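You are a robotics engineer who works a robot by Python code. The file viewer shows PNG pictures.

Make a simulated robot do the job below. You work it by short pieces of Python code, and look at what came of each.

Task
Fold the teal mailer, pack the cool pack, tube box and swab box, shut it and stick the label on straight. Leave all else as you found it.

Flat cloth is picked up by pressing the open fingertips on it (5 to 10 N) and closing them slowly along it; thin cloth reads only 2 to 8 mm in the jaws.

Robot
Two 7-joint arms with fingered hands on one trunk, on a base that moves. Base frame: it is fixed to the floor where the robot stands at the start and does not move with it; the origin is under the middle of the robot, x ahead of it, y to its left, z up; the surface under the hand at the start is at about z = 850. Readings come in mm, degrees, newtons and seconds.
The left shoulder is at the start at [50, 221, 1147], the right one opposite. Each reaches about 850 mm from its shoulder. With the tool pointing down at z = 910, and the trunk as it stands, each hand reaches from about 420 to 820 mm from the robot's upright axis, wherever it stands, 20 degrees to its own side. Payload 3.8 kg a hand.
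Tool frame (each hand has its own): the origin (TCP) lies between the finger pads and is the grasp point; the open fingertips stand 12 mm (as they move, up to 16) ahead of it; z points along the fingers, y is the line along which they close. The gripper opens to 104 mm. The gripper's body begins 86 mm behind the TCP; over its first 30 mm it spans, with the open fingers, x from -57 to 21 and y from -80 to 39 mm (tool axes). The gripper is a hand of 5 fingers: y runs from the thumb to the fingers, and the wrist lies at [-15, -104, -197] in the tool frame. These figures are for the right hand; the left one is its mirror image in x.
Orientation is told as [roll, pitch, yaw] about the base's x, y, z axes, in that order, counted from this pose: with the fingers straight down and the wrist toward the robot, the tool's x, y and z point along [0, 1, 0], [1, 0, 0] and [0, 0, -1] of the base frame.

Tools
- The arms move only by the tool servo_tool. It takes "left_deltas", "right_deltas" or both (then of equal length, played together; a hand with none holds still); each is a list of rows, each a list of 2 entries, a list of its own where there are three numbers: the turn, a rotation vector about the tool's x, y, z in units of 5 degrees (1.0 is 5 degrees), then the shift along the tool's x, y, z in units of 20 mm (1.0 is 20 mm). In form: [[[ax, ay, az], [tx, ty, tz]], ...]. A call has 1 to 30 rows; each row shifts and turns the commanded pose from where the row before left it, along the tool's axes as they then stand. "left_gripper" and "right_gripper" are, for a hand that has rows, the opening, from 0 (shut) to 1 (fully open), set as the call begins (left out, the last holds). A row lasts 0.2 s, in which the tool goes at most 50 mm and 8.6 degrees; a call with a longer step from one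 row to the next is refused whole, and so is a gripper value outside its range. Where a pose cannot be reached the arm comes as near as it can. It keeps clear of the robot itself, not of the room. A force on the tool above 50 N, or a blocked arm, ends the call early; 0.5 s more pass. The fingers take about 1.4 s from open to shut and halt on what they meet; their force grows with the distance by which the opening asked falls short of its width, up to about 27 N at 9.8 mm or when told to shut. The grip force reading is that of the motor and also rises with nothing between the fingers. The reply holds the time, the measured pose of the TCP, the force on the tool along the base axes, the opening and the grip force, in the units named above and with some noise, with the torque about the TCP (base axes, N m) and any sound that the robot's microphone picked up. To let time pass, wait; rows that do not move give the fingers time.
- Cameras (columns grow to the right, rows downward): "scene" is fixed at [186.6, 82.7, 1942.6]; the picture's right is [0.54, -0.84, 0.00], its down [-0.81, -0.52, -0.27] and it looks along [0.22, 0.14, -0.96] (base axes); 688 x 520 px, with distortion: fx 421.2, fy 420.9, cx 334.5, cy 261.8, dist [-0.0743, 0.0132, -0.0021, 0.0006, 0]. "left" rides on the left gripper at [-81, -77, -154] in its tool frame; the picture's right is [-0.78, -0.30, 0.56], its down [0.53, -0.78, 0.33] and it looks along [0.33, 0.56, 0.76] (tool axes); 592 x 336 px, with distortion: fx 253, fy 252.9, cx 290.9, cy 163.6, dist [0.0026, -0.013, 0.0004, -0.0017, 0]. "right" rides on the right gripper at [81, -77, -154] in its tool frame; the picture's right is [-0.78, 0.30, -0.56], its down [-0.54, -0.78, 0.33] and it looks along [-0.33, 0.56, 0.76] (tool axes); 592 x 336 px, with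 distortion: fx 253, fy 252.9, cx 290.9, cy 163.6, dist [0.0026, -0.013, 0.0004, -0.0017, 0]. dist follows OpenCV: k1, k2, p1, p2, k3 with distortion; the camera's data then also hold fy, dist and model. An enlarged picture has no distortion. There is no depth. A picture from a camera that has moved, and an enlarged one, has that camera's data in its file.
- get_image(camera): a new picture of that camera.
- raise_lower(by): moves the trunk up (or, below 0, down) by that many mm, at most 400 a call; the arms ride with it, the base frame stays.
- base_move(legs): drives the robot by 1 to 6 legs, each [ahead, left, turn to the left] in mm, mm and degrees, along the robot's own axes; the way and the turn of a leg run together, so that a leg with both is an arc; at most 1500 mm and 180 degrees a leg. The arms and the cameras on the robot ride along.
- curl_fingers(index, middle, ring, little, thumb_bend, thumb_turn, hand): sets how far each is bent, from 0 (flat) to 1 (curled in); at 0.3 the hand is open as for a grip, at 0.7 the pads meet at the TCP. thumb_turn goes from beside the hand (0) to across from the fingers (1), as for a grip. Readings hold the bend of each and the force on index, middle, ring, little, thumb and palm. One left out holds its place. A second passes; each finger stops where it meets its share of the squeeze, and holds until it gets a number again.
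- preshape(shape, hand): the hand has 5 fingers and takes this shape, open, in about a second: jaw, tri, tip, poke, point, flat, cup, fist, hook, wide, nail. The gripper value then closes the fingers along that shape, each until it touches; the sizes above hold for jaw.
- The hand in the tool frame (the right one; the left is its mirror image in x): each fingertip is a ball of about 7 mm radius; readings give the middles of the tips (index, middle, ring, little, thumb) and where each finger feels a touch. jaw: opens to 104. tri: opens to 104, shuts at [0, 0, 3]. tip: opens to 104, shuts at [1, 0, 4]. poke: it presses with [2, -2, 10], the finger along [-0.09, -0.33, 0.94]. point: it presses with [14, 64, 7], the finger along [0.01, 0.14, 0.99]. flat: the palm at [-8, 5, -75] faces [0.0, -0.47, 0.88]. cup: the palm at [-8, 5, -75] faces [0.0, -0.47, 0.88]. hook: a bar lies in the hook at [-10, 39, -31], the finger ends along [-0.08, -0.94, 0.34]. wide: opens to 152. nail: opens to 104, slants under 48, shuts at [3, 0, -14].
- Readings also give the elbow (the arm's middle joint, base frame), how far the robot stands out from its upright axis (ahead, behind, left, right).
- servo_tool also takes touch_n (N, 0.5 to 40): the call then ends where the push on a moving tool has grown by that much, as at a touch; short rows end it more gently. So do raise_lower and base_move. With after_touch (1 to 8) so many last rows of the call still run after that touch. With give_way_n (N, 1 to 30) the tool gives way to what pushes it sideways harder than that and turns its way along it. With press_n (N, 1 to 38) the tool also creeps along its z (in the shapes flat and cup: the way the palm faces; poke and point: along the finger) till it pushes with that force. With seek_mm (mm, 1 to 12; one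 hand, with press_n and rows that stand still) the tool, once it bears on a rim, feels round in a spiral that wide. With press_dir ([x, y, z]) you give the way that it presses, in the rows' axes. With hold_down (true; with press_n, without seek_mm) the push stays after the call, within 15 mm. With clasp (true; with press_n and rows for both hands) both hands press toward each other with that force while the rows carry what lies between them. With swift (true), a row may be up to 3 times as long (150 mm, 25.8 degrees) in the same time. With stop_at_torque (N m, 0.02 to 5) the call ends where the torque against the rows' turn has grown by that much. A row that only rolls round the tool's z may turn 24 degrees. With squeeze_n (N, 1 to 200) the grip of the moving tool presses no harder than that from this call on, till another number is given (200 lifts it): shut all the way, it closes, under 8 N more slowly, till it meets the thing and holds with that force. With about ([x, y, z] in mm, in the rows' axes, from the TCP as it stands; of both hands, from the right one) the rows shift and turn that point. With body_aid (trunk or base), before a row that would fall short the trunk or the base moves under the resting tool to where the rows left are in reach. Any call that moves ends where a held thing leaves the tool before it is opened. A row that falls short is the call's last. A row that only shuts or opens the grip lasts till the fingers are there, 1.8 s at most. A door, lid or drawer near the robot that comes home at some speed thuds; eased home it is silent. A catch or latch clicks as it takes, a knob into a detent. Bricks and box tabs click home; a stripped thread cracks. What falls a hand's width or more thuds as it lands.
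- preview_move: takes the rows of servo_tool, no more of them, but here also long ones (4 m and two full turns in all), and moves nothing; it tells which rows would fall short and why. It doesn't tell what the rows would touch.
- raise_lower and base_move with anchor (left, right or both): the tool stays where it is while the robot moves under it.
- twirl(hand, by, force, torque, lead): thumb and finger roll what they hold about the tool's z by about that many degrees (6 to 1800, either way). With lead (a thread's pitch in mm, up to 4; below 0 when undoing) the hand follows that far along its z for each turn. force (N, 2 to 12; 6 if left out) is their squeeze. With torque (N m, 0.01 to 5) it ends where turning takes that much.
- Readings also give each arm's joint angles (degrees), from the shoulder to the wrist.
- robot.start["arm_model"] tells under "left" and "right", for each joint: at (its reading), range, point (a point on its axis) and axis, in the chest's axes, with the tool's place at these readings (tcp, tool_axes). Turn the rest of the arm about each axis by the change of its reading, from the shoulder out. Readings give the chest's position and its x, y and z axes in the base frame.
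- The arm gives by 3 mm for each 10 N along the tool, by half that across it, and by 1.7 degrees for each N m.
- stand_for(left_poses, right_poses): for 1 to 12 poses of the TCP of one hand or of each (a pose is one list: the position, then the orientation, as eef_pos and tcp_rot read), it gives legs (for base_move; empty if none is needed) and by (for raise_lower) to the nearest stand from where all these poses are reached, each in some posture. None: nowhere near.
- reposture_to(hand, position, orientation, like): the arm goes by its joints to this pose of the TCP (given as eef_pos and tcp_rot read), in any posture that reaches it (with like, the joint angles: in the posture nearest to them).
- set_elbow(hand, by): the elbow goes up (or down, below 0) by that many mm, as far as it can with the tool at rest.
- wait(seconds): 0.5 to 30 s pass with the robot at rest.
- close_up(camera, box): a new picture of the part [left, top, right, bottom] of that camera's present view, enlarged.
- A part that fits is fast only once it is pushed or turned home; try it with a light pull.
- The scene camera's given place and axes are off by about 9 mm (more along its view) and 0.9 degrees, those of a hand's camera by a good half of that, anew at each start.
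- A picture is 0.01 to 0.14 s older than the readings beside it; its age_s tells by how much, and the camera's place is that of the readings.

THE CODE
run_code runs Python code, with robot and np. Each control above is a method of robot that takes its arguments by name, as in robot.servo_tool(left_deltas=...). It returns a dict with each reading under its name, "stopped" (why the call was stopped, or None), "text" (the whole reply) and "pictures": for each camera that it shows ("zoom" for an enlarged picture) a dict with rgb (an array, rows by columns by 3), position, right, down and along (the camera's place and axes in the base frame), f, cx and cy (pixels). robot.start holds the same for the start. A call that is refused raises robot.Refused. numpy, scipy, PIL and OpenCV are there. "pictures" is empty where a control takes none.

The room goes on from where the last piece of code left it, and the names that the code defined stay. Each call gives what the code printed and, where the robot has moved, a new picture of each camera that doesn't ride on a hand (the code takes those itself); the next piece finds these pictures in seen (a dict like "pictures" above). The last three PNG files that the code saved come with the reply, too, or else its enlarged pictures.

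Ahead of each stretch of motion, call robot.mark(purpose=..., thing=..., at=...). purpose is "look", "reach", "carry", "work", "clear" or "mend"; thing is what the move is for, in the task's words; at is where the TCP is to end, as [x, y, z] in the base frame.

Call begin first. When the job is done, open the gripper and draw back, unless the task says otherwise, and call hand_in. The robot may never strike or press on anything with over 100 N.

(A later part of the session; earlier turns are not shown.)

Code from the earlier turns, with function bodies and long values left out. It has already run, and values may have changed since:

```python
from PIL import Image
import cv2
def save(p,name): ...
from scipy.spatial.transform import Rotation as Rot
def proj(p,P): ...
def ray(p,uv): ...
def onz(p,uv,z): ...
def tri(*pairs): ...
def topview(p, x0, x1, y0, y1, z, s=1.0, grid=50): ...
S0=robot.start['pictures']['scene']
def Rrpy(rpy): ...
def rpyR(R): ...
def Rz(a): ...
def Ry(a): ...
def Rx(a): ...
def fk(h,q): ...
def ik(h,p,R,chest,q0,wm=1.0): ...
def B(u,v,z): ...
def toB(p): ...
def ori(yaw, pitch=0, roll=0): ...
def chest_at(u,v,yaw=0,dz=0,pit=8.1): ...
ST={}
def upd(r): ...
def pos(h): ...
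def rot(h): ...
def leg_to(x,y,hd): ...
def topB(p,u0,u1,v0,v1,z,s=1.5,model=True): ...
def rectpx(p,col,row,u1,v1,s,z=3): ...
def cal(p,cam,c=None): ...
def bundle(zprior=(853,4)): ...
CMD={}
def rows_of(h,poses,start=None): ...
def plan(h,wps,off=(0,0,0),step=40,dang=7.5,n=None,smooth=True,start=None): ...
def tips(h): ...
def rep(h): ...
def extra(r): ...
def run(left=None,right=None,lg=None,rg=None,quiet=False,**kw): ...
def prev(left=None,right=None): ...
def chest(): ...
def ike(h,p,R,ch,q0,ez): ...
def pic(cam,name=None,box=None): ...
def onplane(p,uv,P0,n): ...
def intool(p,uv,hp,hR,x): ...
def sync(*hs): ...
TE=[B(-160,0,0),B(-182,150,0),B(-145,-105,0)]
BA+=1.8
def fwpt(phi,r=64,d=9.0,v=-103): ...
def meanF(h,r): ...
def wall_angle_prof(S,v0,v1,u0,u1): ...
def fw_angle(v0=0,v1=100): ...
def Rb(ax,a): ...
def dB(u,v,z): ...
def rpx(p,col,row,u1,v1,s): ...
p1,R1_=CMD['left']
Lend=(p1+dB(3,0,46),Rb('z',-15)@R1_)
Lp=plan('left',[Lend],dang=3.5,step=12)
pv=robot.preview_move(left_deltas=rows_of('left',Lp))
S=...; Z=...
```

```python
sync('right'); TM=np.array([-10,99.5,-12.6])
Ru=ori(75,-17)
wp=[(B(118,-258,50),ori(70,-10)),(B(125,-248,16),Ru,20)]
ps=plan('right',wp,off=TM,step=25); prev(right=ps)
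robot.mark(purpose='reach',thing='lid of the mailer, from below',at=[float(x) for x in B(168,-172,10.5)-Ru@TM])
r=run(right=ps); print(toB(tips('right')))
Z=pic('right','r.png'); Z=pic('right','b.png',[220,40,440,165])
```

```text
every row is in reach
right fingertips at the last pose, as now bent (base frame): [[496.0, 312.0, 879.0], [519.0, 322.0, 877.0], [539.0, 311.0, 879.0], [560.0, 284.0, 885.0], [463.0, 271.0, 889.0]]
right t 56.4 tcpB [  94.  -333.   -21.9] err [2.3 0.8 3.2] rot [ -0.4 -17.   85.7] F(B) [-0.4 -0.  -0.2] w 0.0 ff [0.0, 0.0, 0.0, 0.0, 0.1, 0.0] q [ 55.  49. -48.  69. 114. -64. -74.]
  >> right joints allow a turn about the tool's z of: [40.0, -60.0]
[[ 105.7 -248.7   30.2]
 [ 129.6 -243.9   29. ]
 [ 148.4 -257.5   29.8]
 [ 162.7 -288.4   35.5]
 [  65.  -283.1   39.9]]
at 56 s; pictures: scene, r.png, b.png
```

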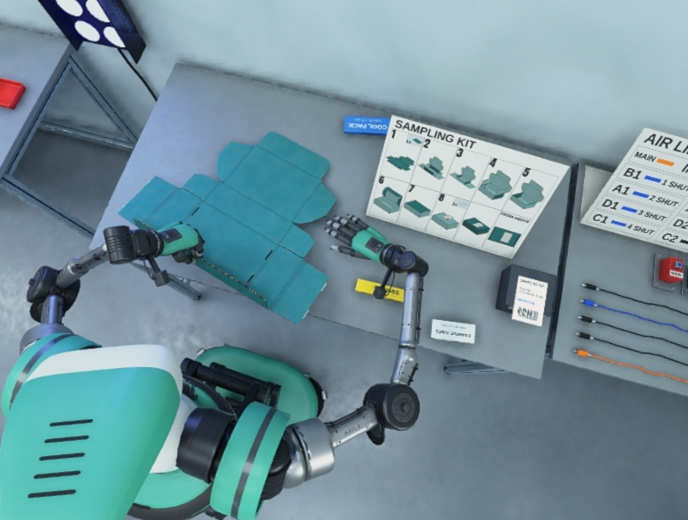

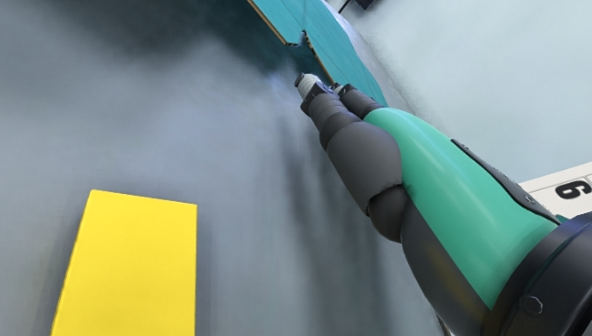

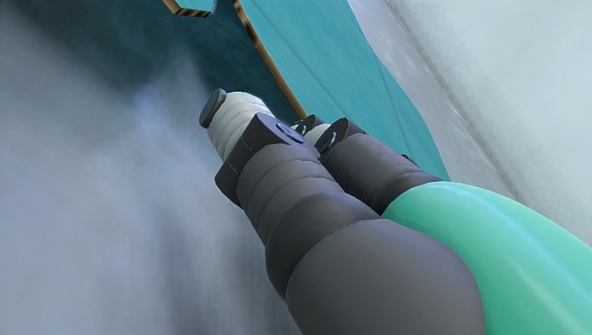

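```python
print(ST['right_fingertips'],ST['right_bend'])
def syncp(*hs):
    for h in hs: CMD[h]=(pos(h),CMD[h][1])
syncp('right'); FT=np.array(ST['right_fingertips']); TM=FT[1].copy()
Ru=ori(75,-14)
print(((FT-TM)@Ru.T)@Rz(BA))
ps=plan('right',[(B(130,-240,12),Ru,9),(B(138,-222,10),Ru),(B(150,-195,10),Ru),(B(166,-172,10.5),Ru)],off=TM,step=14); prev(right=ps)
```

```text
[[10.5, 96.0, -25.2], [-11.3, 106.0, -20.7], [-33.0, 98.4, -23.7], [-55.0, 75.1, -36.7], [40.7, 56.9, -47.5]] [0.0, 0.0, 0.0, 0.01, 0.7, 0.0]
[[-23.9  -4.8   1.9]
 [  0.    0.    0. ]
 [ 18.9 -13.4   1.1]
 [ 33.4 -44.    8. ]
 [-64.2 -38.8  14.1]]
every row is in reach
right fingertips at the last pose, as now bent (base frame): [[518.0, 390.0, 861.0], [541.0, 399.0, 859.0], [562.0, 389.0, 861.0], [582.0, 362.0, 868.0], [485.0, 349.0, 873.0]]
at 56 s; pictures: scene
```

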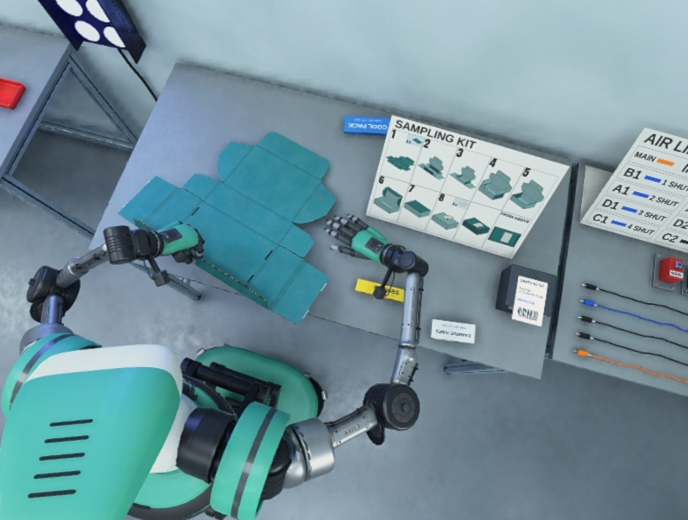

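```python
r=run(right=ps); print(toB(tips('right')),r.get('right_touch'),meanF('left',r))
S=pic('scene',None,[120,100,390,330])
Image.fromarray(topB(S,-220,400,-380,320,3,1.5,model=False)).save('a.png')
Z=pic('right','r.png')
```

```text
right t 58.3 tcpB [ 129.8 -263.4  -34.9] err [0.  0.2 0.3] rot [  0.  -14.2  85.6] F(B) [ 0.8 -0.2  0.3] w 0.0 ff [0.0, 1.7, 0.0, 0.1, 0.1, 0.0] q [ 63.  37. -54.  59. 107. -62. -70.]
  >> right joints allow a turn about the tool's z of: [190.0, -30.0]
[[ 142.5 -176.8   13.1]
 [ 165.1 -171.1    9.3]
 [ 185.2 -185.6   12.2]
 [ 199.6 -216.3   19.1]
 [ 102.  -210.7   25.1]] [None, [-8.1, 114.1, -18.1], None, None, None] [-0.4  0.8  0.9]
at 58 s; pictures: scene, a.png, r.png
```

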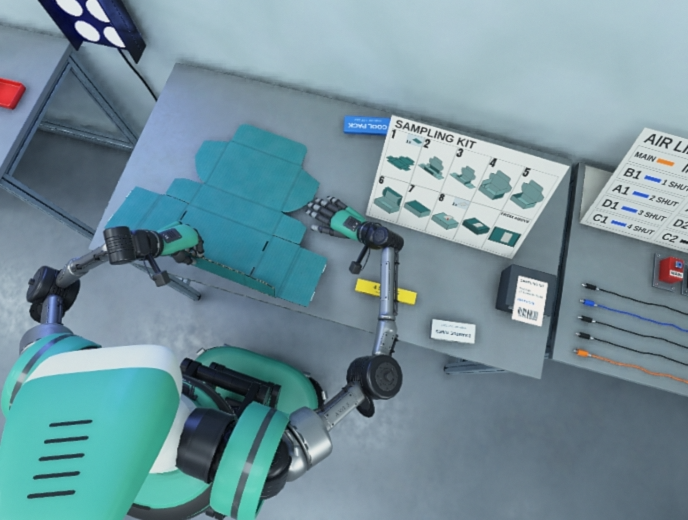

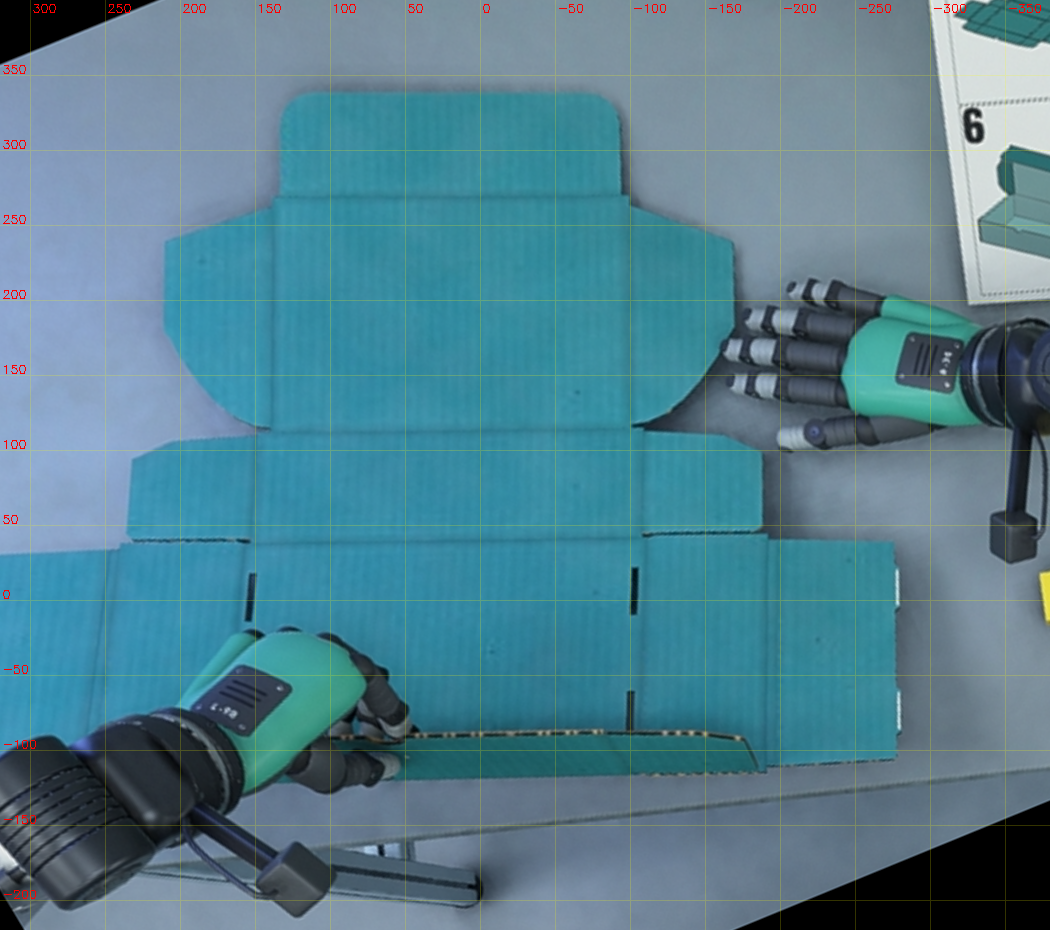

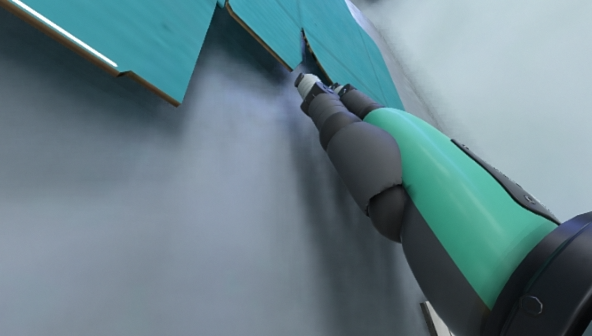

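```python
Z2=pic('right','b.png',[200,0,420,125])
for n,a,b in [('itB',(893,543),(178,107)),('ear2',(762,458),(291,71)),('ear1',(762,528),(227,5))]:
    X,e=tri((S,rpx(S,*a,400,320,1.5)),(Z,b)); print(n,toB(X),np.round(e,1))
L=pic('left','l.png')
```

```text
itB [  31.1 -278.6   27.3] [0.7 0.7]
ear2 [  90.1 -191.7   20. ] [0.7 0.7]
ear1 [  38.3 -194.3   33. ] [1.6 1.6]
at 58 s; pictures: b.png, l.png
```

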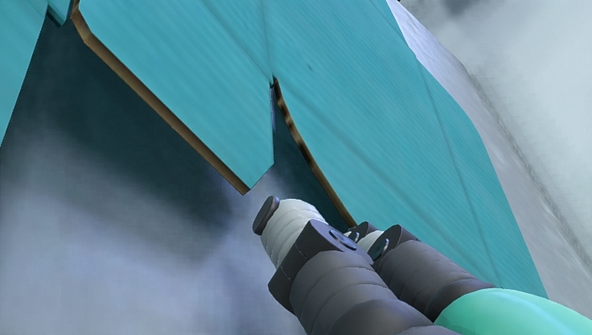

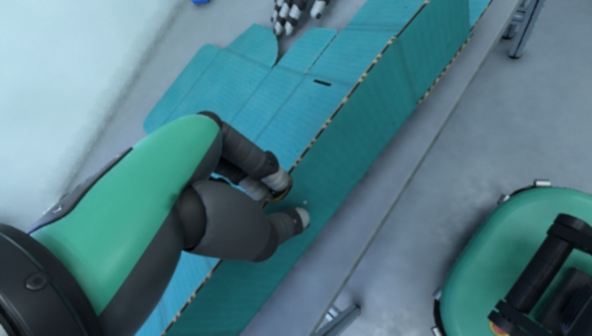

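```python
p1,R1_=CMD['left']
Lend=(p1+dB(2,0,28),Rb('z',-7)@Rb('u',-8)@R1_)
Rp=plan('right',[(B(140,-225,12),Ru),(B(128,-262,13),Ru)],off=TM,step=24)
Lp=[(p1,R1_)]+plan('left',[Lend],dang=2.6,step=8)
pv=robot.preview_move(left_deltas=rows_of('left',Lp)); print(pv['text'].split('\n')[0],len(Lp),len(Rp))
if 'every row' in pv['text']:
    robot.mark(purpose='mend',thing='mailer, tilted by its front wall',at=[float(x) for x in Lend[0]])
    r=run(Lp,Rp)
    S=pic('scene',None,[120,100,370,330])
    Image.fromarray(topB(S,-220,400,-380,320,3,1.5,model=False)).save('a.png')
    Z=pic('right','r.png',[180,0,440,148]); L=pic('left','l.png',[110,0,370,148])
```

```text
every row is in reach 6 5
left t 59.9 tcpB [-114.2    5.9  159.3] err [-0.6  1.2 -0.3] rot [-12.3   3.5 -20.6] F(B) [-0.2 -0.4 -0.1] w 0.0 ff [14.5, 2.7, 4.0, 0.1, 21.1, 0.1] q [ 46.  43. -20. 132.  72. -97.  27.]
right t 59.9 tcpB [  90.4 -352.2  -33.4] err [-1.4  1.4 -0.7] rot [ -0.1 -14.   85.7] F(B) [-0.1  0.1 -0.1] w 0.0 ff [0.0, 0.0, 0.0, 0.1, 0.0, 0.1] q [ 56.  50. -50.  68. 113. -65. -75.]
  >> left joints allow a turn about the tool's z of: [190.0, -170.0]
  >> right joints allow a turn about the tool's z of: [240.0, -50.0]
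at 60 s; pictures: scene, a.png, r.png, l.png
```

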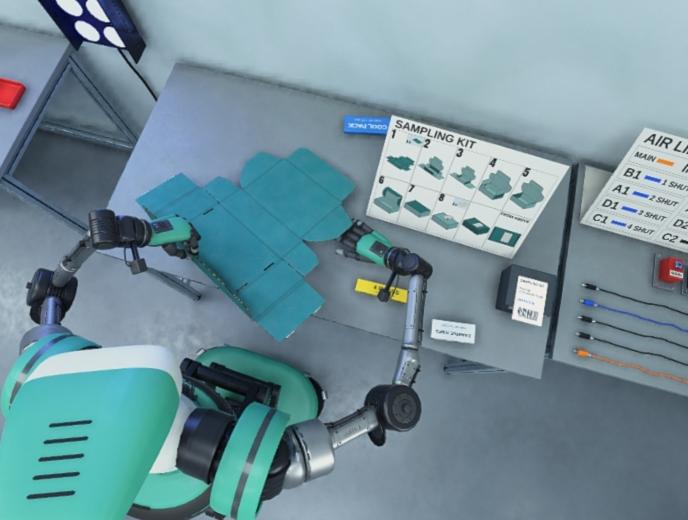

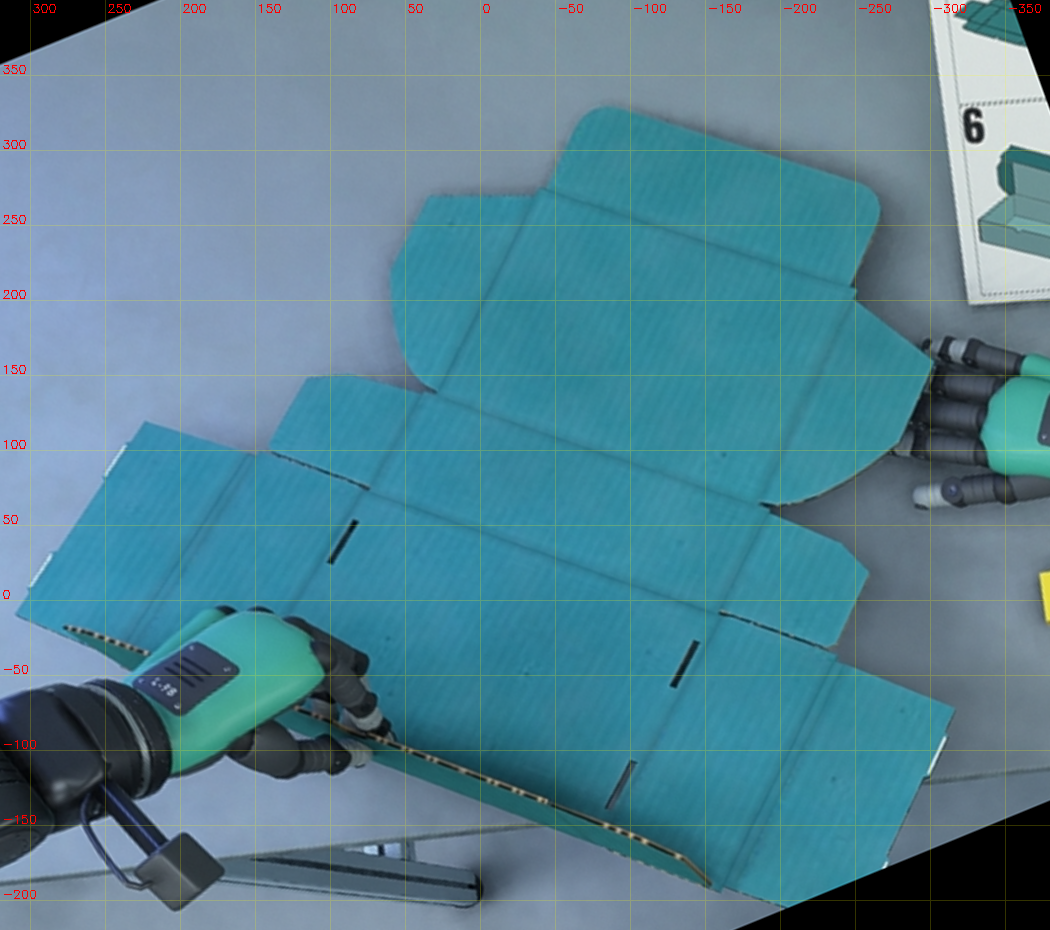

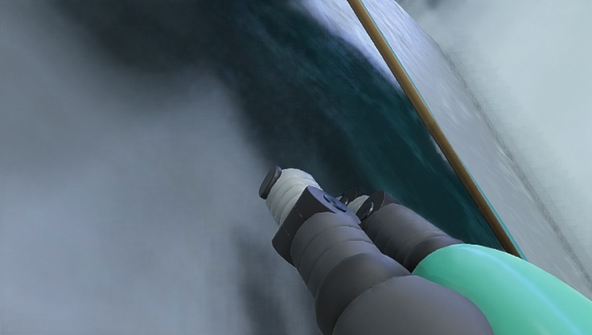

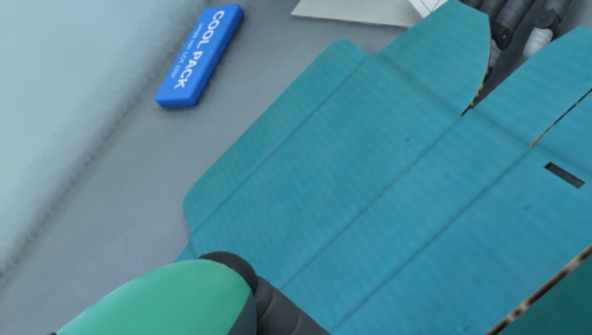

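```python
T={}
for n,a,b in [('dR3',(904,441),(488,14)),('dR4',(761,505),(462,115)),('BR',(720,613),(532,146)),('lidR',(855,290),(373,54)),('sl1a',(696,642),(547,166)),('sl1b',(673,686),(581,184))]:
    X,e=tri((S,rpx(S,*a,400,320,1.5)),(L,b)); T[n]=toB(X); print(n,toB(X),np.round(e,1))
M={'dR3':(229,-184),'dR4':(160,-116),'BR':(84,-124.5),'lidR':(319,-116),'sl1a':(60,-120),'sl1b':(26.5,-120)}
def fitrigid(M,T):
    A=np.array([[*M[k],0] for k in M],float); Bq=np.array([T[k] for k in M]); R,_=Rot.align_vectors(Bq-Bq.mean(0),A-A.mean(0)); t=Bq.mean(0)-R.apply(A.mean(0)); return R,t,np.abs(R.apply(A)+t-Bq).max()
R_,t_,e_=fitrigid(M,T); print(R_.as_euler('ZYX',degrees=True),t_,e_)
for n,p in {'FC':(-83,5,0),'pinch':(-83,5,45),'tuckL':(385,100,0),'tuckR':(385,-100,0),'LitB':(76,285,0),'itF':(-76,-285,0),'dR2':(288,-184,0),'dL2':(288,184,0)}.items(): print(n,R_.apply(p)+t_)
print(toB(tips('left')),toB(tips('right')))
```

```text
dR3 [  88.6 -289.1   61.3] [1.3 1.3]
dR4 [  46.6 -199.8   65.6] [1. 1.]
BR [ -25.6 -178.6   84.2] [0.7 0.7]
lidR [ 193.4 -254.5   37.5] [1. 1.]
sl1a [ -44.8 -165.3   90. ] [0.5 0.5]
sl1b [ -73.6 -154.   100.7] [0.6 0.6]
[-21.5  12.1  -6.1] [-57.6 -32.9  90.4] 3.4657847888772437
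FC [-131.4    1.5  107.2]
pinch [-121.     2.5  151. ]
tuckL [327.  -77.8  -0.4]
tuckR [ 258.2 -264.4   20.2]
LitB [109.6 205.7  45.1]
itF [-224.9 -271.6  135.7]
dR2 [ 141.  -308.    49.2]
dL2 [267.7  35.4  11.2]
[[-114.1   -2.6  156.1]
 [-106.2   13.7  154.1]
 [-101.5   29.8  153.3]
 [ -90.3   42.6  162. ]
 [-120.8    9.5  155.9]] [[ 103.  -265.4   14.3]
 [ 126.2 -260.    10. ]
 [ 145.7 -274.2   13.5]
 [ 160.1 -304.8   20.5]
 [  62.5 -299.3   26.4]]
at 60 s; pictures: none, as the robot has not moved
```

```python
syncp('right')
Lm=(B(-117,5,112),Rb('u',-7)@Rb('v',4)@ori(-19))
Lp=plan('left',[Lm],dang=2.2,step=8)
Rp=plan('right',[(B(150,-205,11),Ru),(B(172,-158,11),Ru)],off=TM,n=len(Lp)-1)
pv=robot.preview_move(left_deltas=rows_of('left',Lp),right_deltas=rows_of('right',Rp+[Rp[-1]])); print(pv['text'].split('\n')[0],len(Lp),len(Rp))
if 'every row' in pv['text']:
    robot.mark(purpose='carry',thing='mailer, lid onto the right fingers',at=[float(x) for x in B(-117,5,50)])
    r=run(Lp,Rp); print(r.get('right_touch'))
    S=pic('scene',None,[120,100,370,330])
    Image.fromarray(topB(S,-220,400,-380,320,3,1.5,model=False)).save('a.png')
    Z=pic('right','r.png'); L=pic('left','l.png')
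```

```text
every row is in reach 6 5
left t 61.6 tcpB [-117.6    4.1  112.5] err [-0.6 -0.9  0.5] rot [-7.8  1.4 -8.6] F(B) [-1.  -1.  -0.1] w 0.0 ff [13.8, 2.7, 4.3, 0.0, 21.0, 0.1] q [ 38.  47. -24. 140.  55. -93.  38.]
right t 61.6 tcpB [ 139.8 -249.5  -34.9] err [ 4.   0.1 -0.2] rot [  0.  -13.9  85.7] F(B) [ 0.3 -0.8 -1.1] w 0.0 ff [0.0, 0.6, 0.0, 0.1, 0.0, 0.0] q [ 64.  33. -53.  55. 105. -63. -70.]
  >> left joints allow a turn about the tool's z of: [220.0, -120.0]
  >> right joints allow a turn about the tool's z of: [190.0, -20.0]
[None, [-9.5, 40.0, -84.4], None, None, None]
at 62 s; pictures: scene, a.png, r.png, l.png
```

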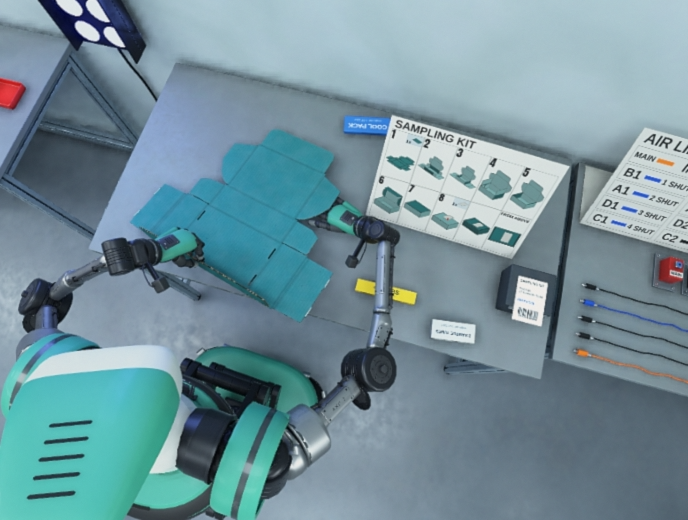

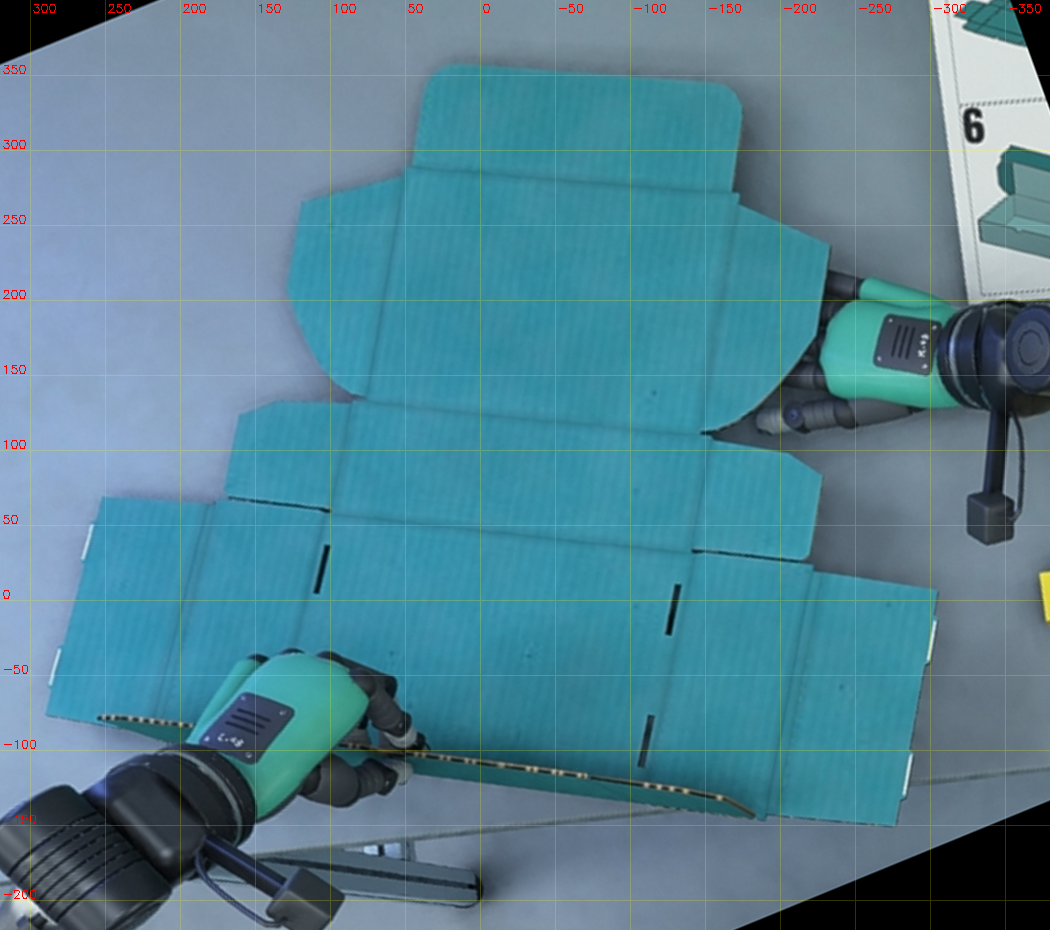

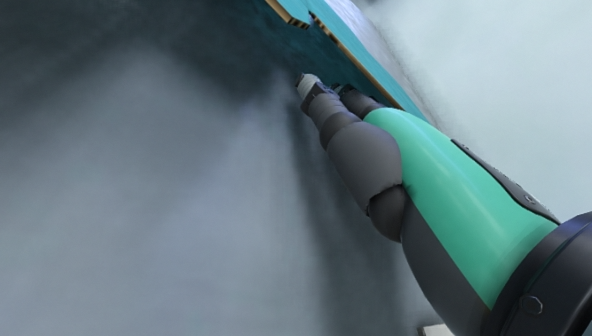

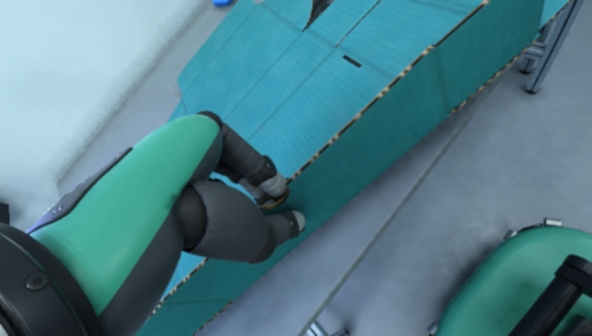

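```python
Lp=plan('left',[(B(-117,5,54),ori(-19.5))],dang=1.5,step=12)
pv=robot.preview_move(left_deltas=rows_of('left',Lp)); print(pv['text'].split('\n')[0],len(Lp))
if 'every row' in pv['text']:
    r=run(Lp); print(r.get('right_touch'),meanF('right',r))
    S=pic('scene',None,[120,100,370,330])
    Image.fromarray(topB(S,-220,400,-380,320,3,1.5,model=False)).save('a.png')
    L=pic('left','l.png')
```

```text
every row is in reach 6
left t 63.4 tcpB [-117.1    6.9   54.3] err [-0.1  1.9  0.3] rot [ 0.1  0.1 -8.5] F(B) [ 0.1 -0.2 -0.3] w 0.0 ff [14.3, 2.3, 4.0, 0.1, 20.7, 0.1] q [ 32.  49. -33. 142.  39. -88.  37.]
  >> left joints allow a turn about the tool's z of: [230.0, -40.0]
[None, [-10.7, 46.2, -79.8], None, None, None] [ 0.   0.2 -0.5]
at 63 s; pictures: scene, a.png, l.png
```

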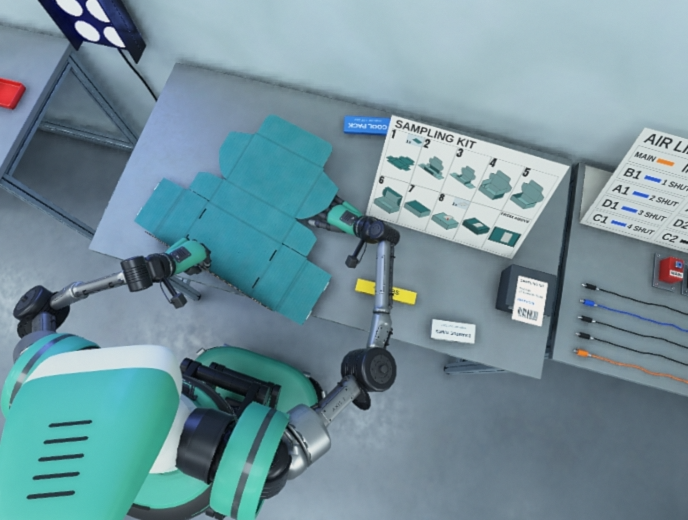

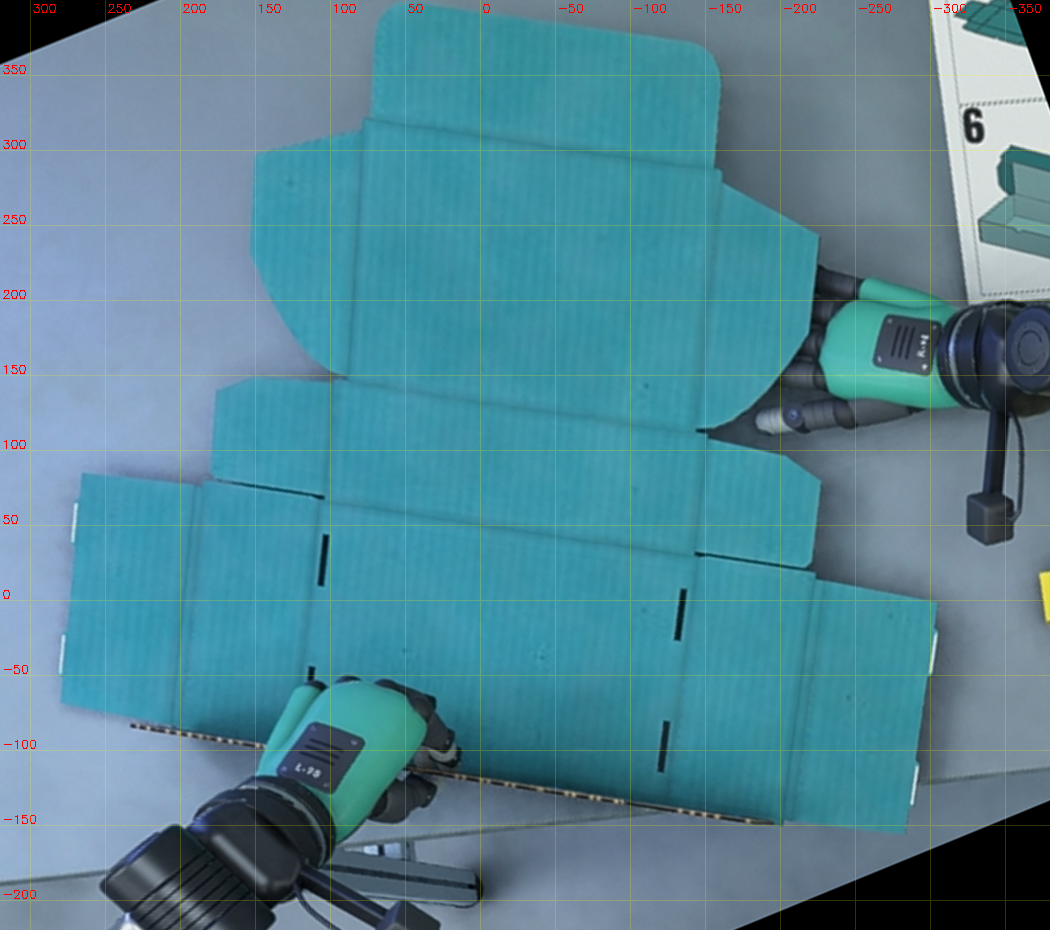

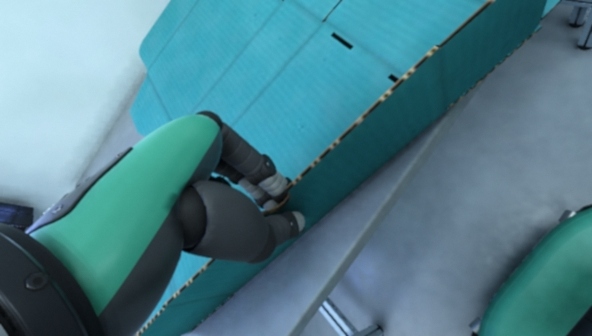

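```python
robot.mark(purpose='work',thing='base of the mailer, held down',at=[float(x) for x in B(-119,6,13)])
Rl=ori(-19.5)
Lp=[(B(-117,5,z),Rl) for z in (52,50,50,48)]+[(B(-119,5,z),Rl) for z in (40,32,26)]
r=run(Lp,lg=1.0,squeeze_n=200); print(r.get('left_touch'))
if not r['stopped']:
    r=run([(B(-119,5,z),Rl) for z in (22,18,15,15,15,15,15,15)],press_n=22,hold_down=True); print(r.get('left_touch'),toB(tips('left')),meanF('right',r),r.get('right_touch'))
S=pic('scene',None,[120,100,370,330])
Image.fromarray(topB(S,-220,400,-380,320,3,1.5,model=False)).save('a.png')
L=pic('left','l.png'); Z=pic('right','r.png')
```

```text
left t 65.3 tcpB [-119.7    5.7   26.7] err [-0.7  0.7  0.7] rot [ 0.3  0.2 -8.5] F(B) [ 0.3 -0.3 -0.4] w 95.8 ff [0.1, 0.1, 0.1, 0.1, 0.0, 0.1] q [ 28.  50. -35. 141.  35. -83.  37.]
  >> left joints allow a turn about the tool's z of: [230.0, -40.0]
None
left t 67.6 tcpB [-118.7    5.8   10.2] err [-0.9  0.6  6.8] rot [ 0.8 -3.2 -8.2] F(B) [-4.6  4.  22.6] w 97.0 ff [0.0, 22.2, 0.0, 0.0, 0.0, 0.1] q [ 24.  52. -36. 141.  29. -77.  38.]
  >> left joints allow a turn about the tool's z of: [230.0, -50.0]
[None, [7.9, 62.0, 10.2], None, None, None] [[ -66.8  -18.5   10.3]
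 [ -59.2   -2.2   10.7]
 [ -53.4   12.6   14. ]
 [ -52.4   28.1   33.2]
 [-174.5   24.7    5.3]] [ 0.7 -0.1 -2.4] [[13.7, 56.2, -71.6], None, None, None, None]
at 70 s; pictures: scene, a.png, l.png, r.png
```

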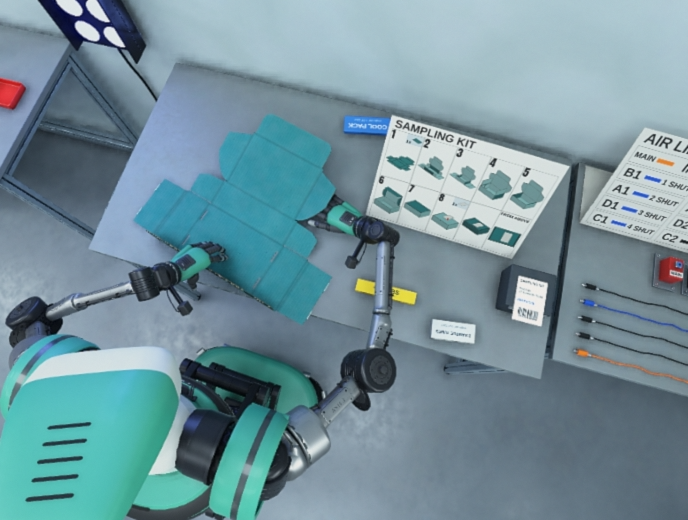

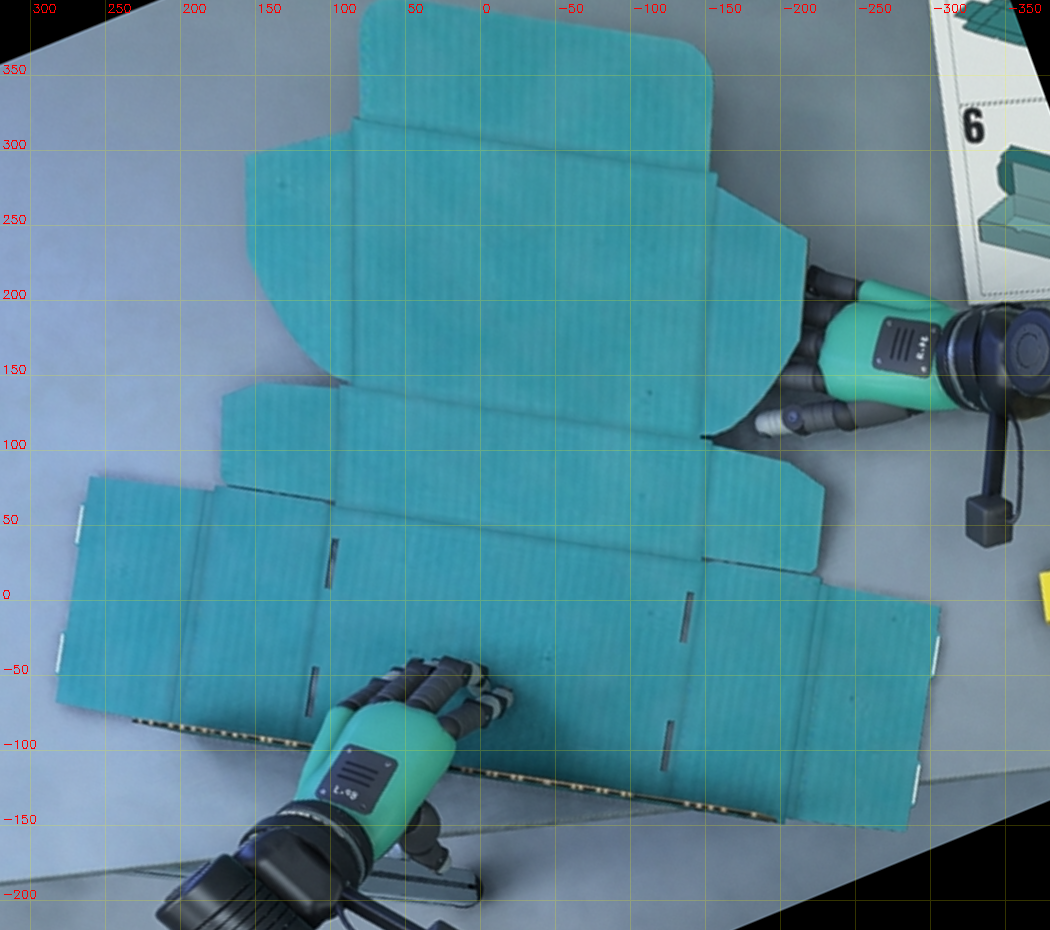

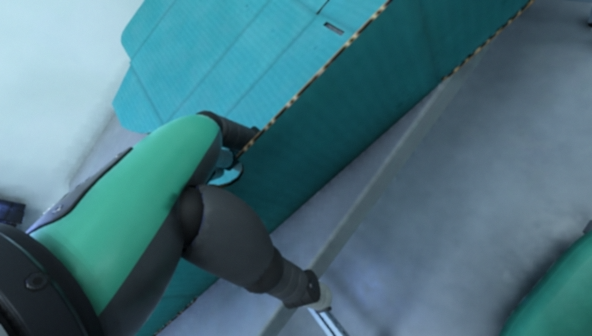

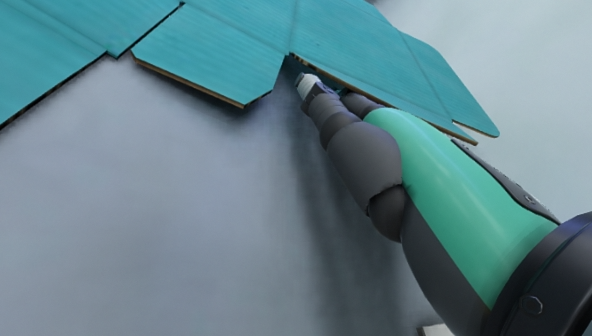

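```python
BC=B(-36.4,-12.8,0); BA+=-8.7; print(BC,BA,[toB(t) for t in TE])
syncp('right'); TT=np.array(ST['right_fingertips'][4]); print(TT,toB(tips('right')),toB(tips('left')))
def bwpt(phi,r=120,d=9.5,v=-133):
    a=np.radians(phi); return B(83.5+r*np.cos(a)+d*np.sin(a),v,1.5+r*np.sin(a)-d*np.cos(a))
wp=[(bwpt(24,108,v=-146),ori(84,-14)),(bwpt(35,117,v=-136),ori(84,-13)),(bwpt(50),ori(85,-12)),(bwpt(65),ori(86,-10)),(bwpt(80),ori(87,-8)),(bwpt(95),ori(88,-6))]
ps=plan('right',wp,off=TT,step=18); print(len(ps)); prev(right=ps)
```

```text
[312.9 516.8 850. ] 2.150000000000002 [array([-116.5,   -1.1,    0. ]), array([-156.4,  145.2,    0. ]), array([ -89. , -103.5,    0. ])]
[ 40.7  56.9 -47.5] [[ 206.2 -118.7   13.6]
 [ 230.6 -110.    11.1]
 [ 251.1 -122.2   12.8]
 [ 270.4 -149.    19.6]
 [ 173.  -158.5   25.6]] [[ -29.2  -10.3   10.3]
 [ -24.1    7.    10.7]
 [ -20.6   22.5   14. ]
 [ -22.    38.    33.2]
 [-142.2   16.2    5.3]]
10
every row is in reach
right fingertips at the last pose, as now bent (base frame): [[428.0, 424.0, 947.0], [450.0, 436.0, 948.0], [472.0, 427.0, 951.0], [494.0, 404.0, 962.0], [398.0, 385.0, 970.0]]
at 72 s; pictures: scene
```

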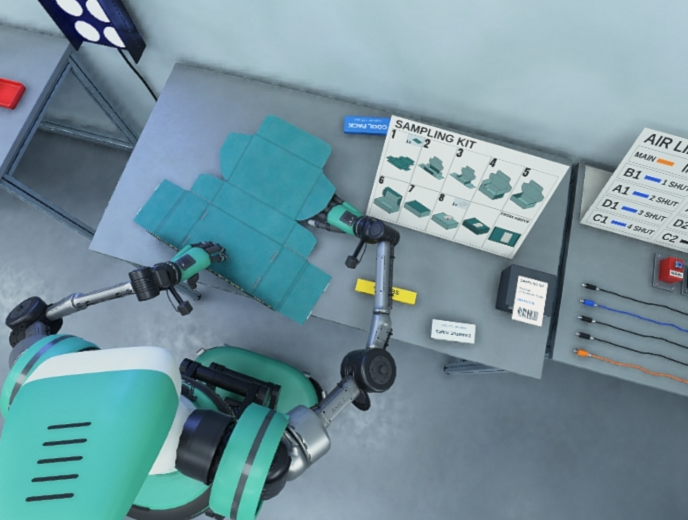

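```python
robot.mark(purpose='work',thing='back wall of the mailer',at=[float(x) for x in bwpt(130)-ori(88,-6)@TT])
r=run(right=ps[:5]); print(r.get('right_touch'),meanF('right',r),meanF('left',r),toB(tips('right'))[4])
Z=pic('right','r.png'); L=pic('left','l.png')
```

```text
right t 73.6 tcpB [ 196.5 -186.7   31.7] err [-2.2 -4.2 -2.2] rot [  0.1 -11.4  87.3] F(B) [ 0.1 -3.9 -3.5] w 0.0 ff [7.5, 0.0, 0.0, 0.0, 3.2, 0.1] q [ 70.  35. -56.  64. 102. -65. -58.]
  >> right joints allow a turn about the tool's z of: [190.0, -30.0]
[[17.2, 67.6, -55.3], None, None, None, [34.6, 56.2, -46.5]] [ 0.1 -3.9 -3.5] [ 2.8  5.1 20.4] [ 159.3 -136.6   90.1]
at 74 s; pictures: scene, r.png, l.png
```

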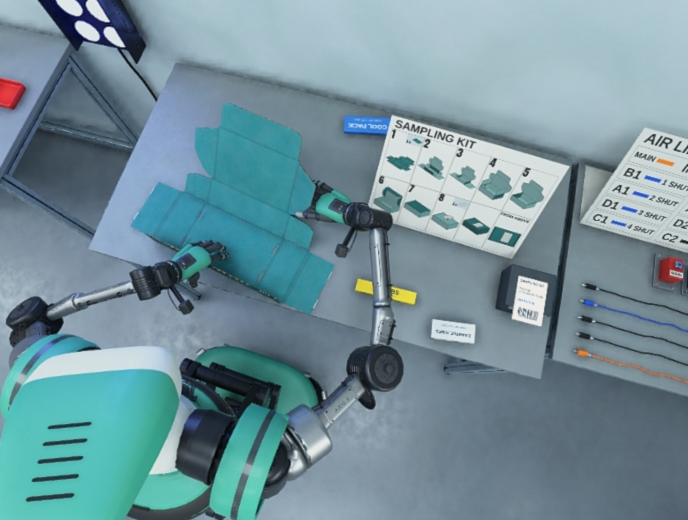

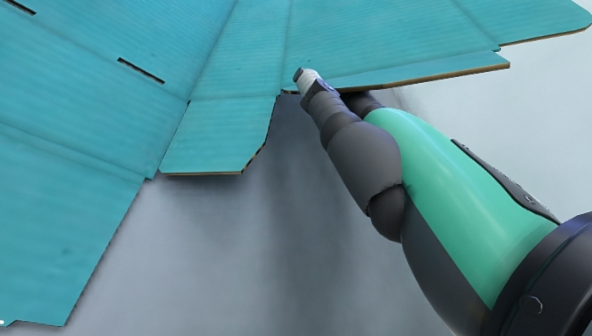

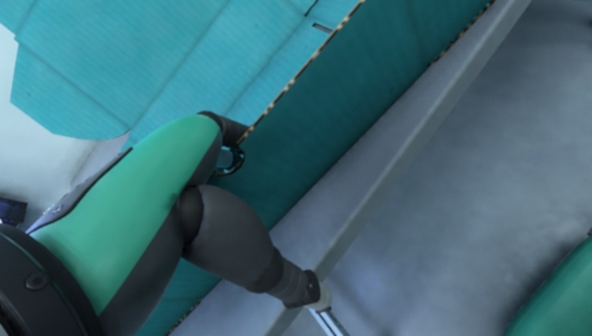

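```python
S=pic('scene','b.png',[255,140,375,260])
S2=pic('scene',None,[120,90,370,330])
Image.fromarray(topB(S2,-150,450,-350,320,3,1.5,model=True)).save('a.png')
Z2=pic('right','c.png',[250,20,530,178])
print(toB(tips('right')),ST['right_fingertips'])
for t in ([17.2, 67.6, -55.3],[34.6, 56.2, -46.5]): print(toB(pos('right')+rot('right')@np.array(t)))
```

```text
[[ 192.5  -98.1   71.6]
 [ 216.1  -87.7   72.6]
 [ 236.9  -99.2   74.6]
 [ 257.  -125.2   82.4]
 [ 159.3 -136.6   90.1]] [[11.5, 94.1, -21.7], [-11.1, 106.4, -20.3], [-32.8, 97.3, -24.2], [-55.0, 75.1, -36.7], [41.4, 57.4, -47.9]]
[ 184.2 -130.1   99.3]
[ 166.  -138.1   88.5]
at 74 s; pictures: b.png, a.png, c.png
```

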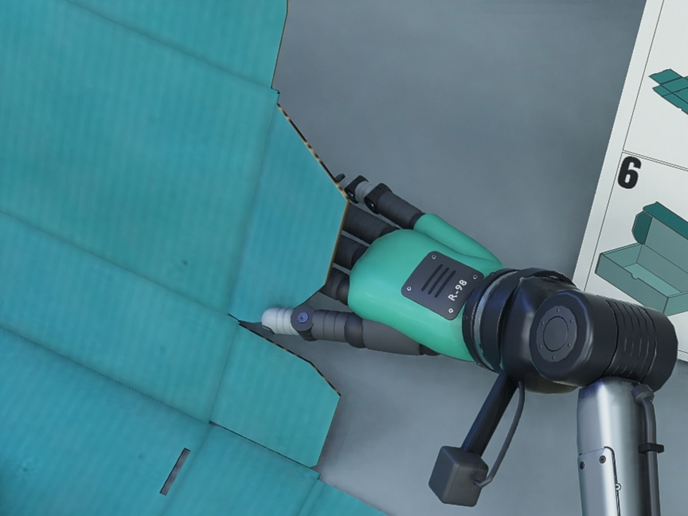

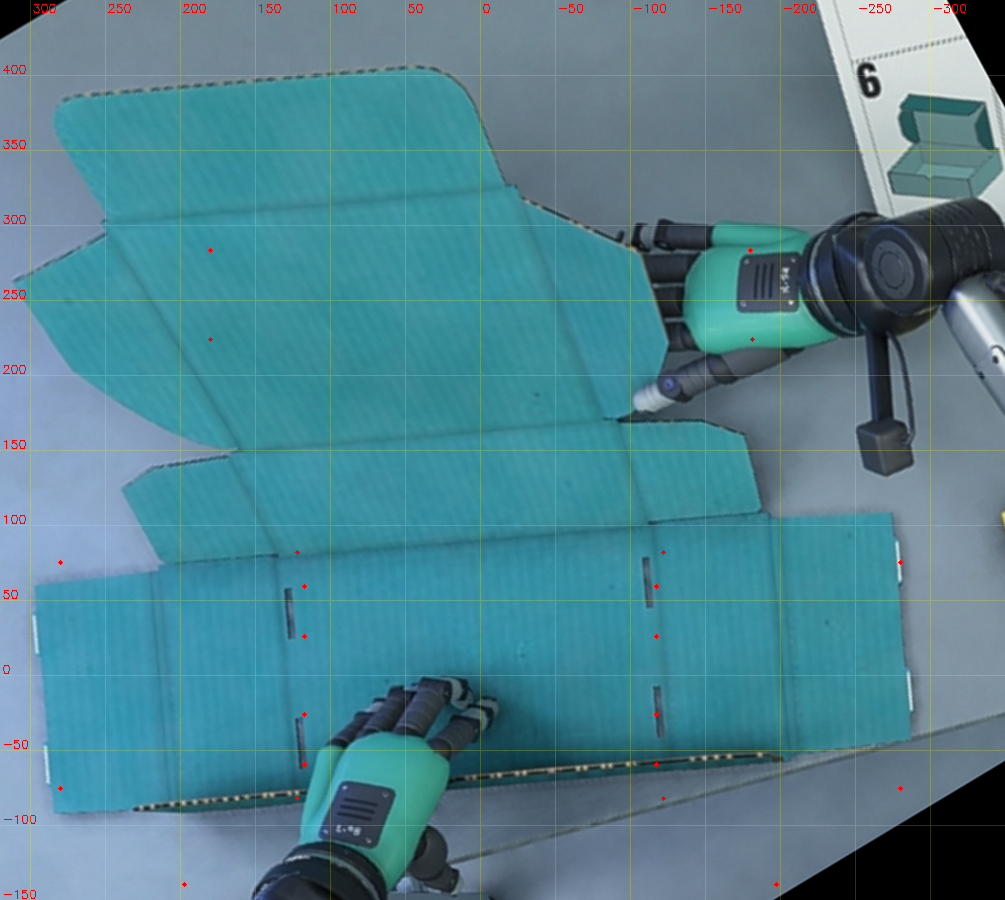

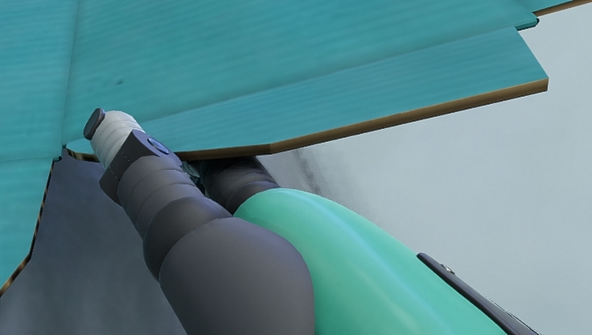

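```python
def samp(p,P):
    uv=proj(p,P).astype(np.float32).reshape(1,-1,2)
    return cv2.remap(np.asarray(p['rgb']).astype(np.uint8),uv[...,0],uv[...,1],cv2.INTER_LINEAR,borderMode=cv2.BORDER_REPLICATE)[0].astype(float)
def fitslots(S,which=(0,1,2,3),rng=(20,20,8)):
    sl=[(43,119.7),(-43,119.7),(43,-119.7),(-43,-119.7)]
    ins=np.array([(a+d,b,2) for i,(a,b) in enumerate(sl) if i in which for d in np.linspace(-15,15,9)])
    outs=np.array([(a+d,b+e,3) for i,(a,b) in enumerate(sl) if i in which for d,e in [(-12,5),(0,5),(12,5),(-12,-5),(0,-5),(12,-5),(20,0),(-20,0),(19,0),(-19,0)]])
    def sc(x):
        T=lambda P:(P@Rz(x[2]).T+np.array([x[0],x[1],0]))@Rz(BA).T+BC
        f=lambda c:(c[:,1]+c[:,2])/2-c[:,0]
        return f(samp(S,T(ins))).mean()-f(samp(S,T(outs))).mean()
    best=min(((sc((a,b,c)),a,b,c) for a in np.arange(-rng[0],rng[0]+.1,4) for b in np.arange(-rng[1],rng[1]+.1,2) for c in np.arange(-rng[2],rng[2]+.1,1)))
    from scipy.optimize import minimize
    s=minimize(sc,best[1:],method='Nelder-Mead',options=dict(initial_simplex=np.array(best[1:])+np.array([[0,0,0],[2,0,0],[0,1,0],[0,0,.5]]),xatol=.05,fatol=.01))
    return s.x,s.fun
x,f=fitslots(S2); print(x,f)
BC=B(x[0],x[1],0); BA+=x[2]; print(BA,[toB(t) for t in TE],toB(tips('right')))
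robot.mark(purpose='mend',thing='back wall of the mailer',at=[float(v) for v in pos('right')+dB(0,-14,0)])
p0,R0_=CMD['right']
r=run(right=[(p0+dB(-1,-7,1),R0_),(p0+dB(-2,-14,2),R0_)]); print(r.get('right_touch'))
r=upd(robot.curl_fingers(hand='right',thumb_bend=0.35,thumb_turn=0.9)); rep('right'); print(r['right_fingertips'],r['right_bend'],r.get('right_touch'),toB(tips('right')))
Z=pic('right','r.png')
```

```text
[8.4 4.2 4.9] -49.71944444444445
7.067863009436916 [array([-124.9,    5.4,    0. ]), array([-152.1,  154.6,    0. ]), array([-106.3,  -99. ,    0. ])] [[ 174.7 -117.8   71.6]
 [ 199.1 -109.4   72.6]
 [ 218.8 -122.7   74.6]
 [ 236.6 -150.3   82.4]
 [ 138.3 -153.3   90.1]]
right t 75.2 tcpB [ 167.7 -215.7   31.9] err [-3.9  0.6 -4. ] rot [  0.  -10.9  87.7] F(B) [-2.2  2.3 -4.8] w 95.8 ff [5.9, 0.0, 0.0, 0.0, 6.2, 0.0] q [ 70.  37. -56.  66. 102. -66. -59.]
  >> right joints allow a turn about the tool's z of: [190.0, -40.0]
[[18.7, 52.6, -70.2], None, None, None, [37.3, 55.8, -45.4]]
right t 76.7 tcpB [ 168.  -218.4   36.3] err [-3.7 -2.   0.4] rot [  0.3 -11.5  87.2] F(B) [ 1.5 -0.9 -0.5] w 103.6 ff [1.6, 0.0, 0.0, 0.1, 0.1, 0.0] q [ 70.  37. -55.  66. 103. -66. -59.]
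[[10.2, 97.2, -23.9], [-11.1, 106.4, -20.3], [-32.8, 97.3, -24.2], [-55.0, 75.1, -36.7], [90.2, 10.2, -48.0]] [0.0, 0.0, 0.0, 0.01, 0.33, 0.14] [[17.4, 55.3, -64.4], None, None, None, None] [[ 173.6 -127.5   79.2]
 [ 196.2 -121.6   77.3]
 [ 215.9 -134.8   79.2]
 [ 233.7 -162.5   87. ]
 [  79.4 -202.7   85.8]]
at 77 s; pictures: scene, r.png
```

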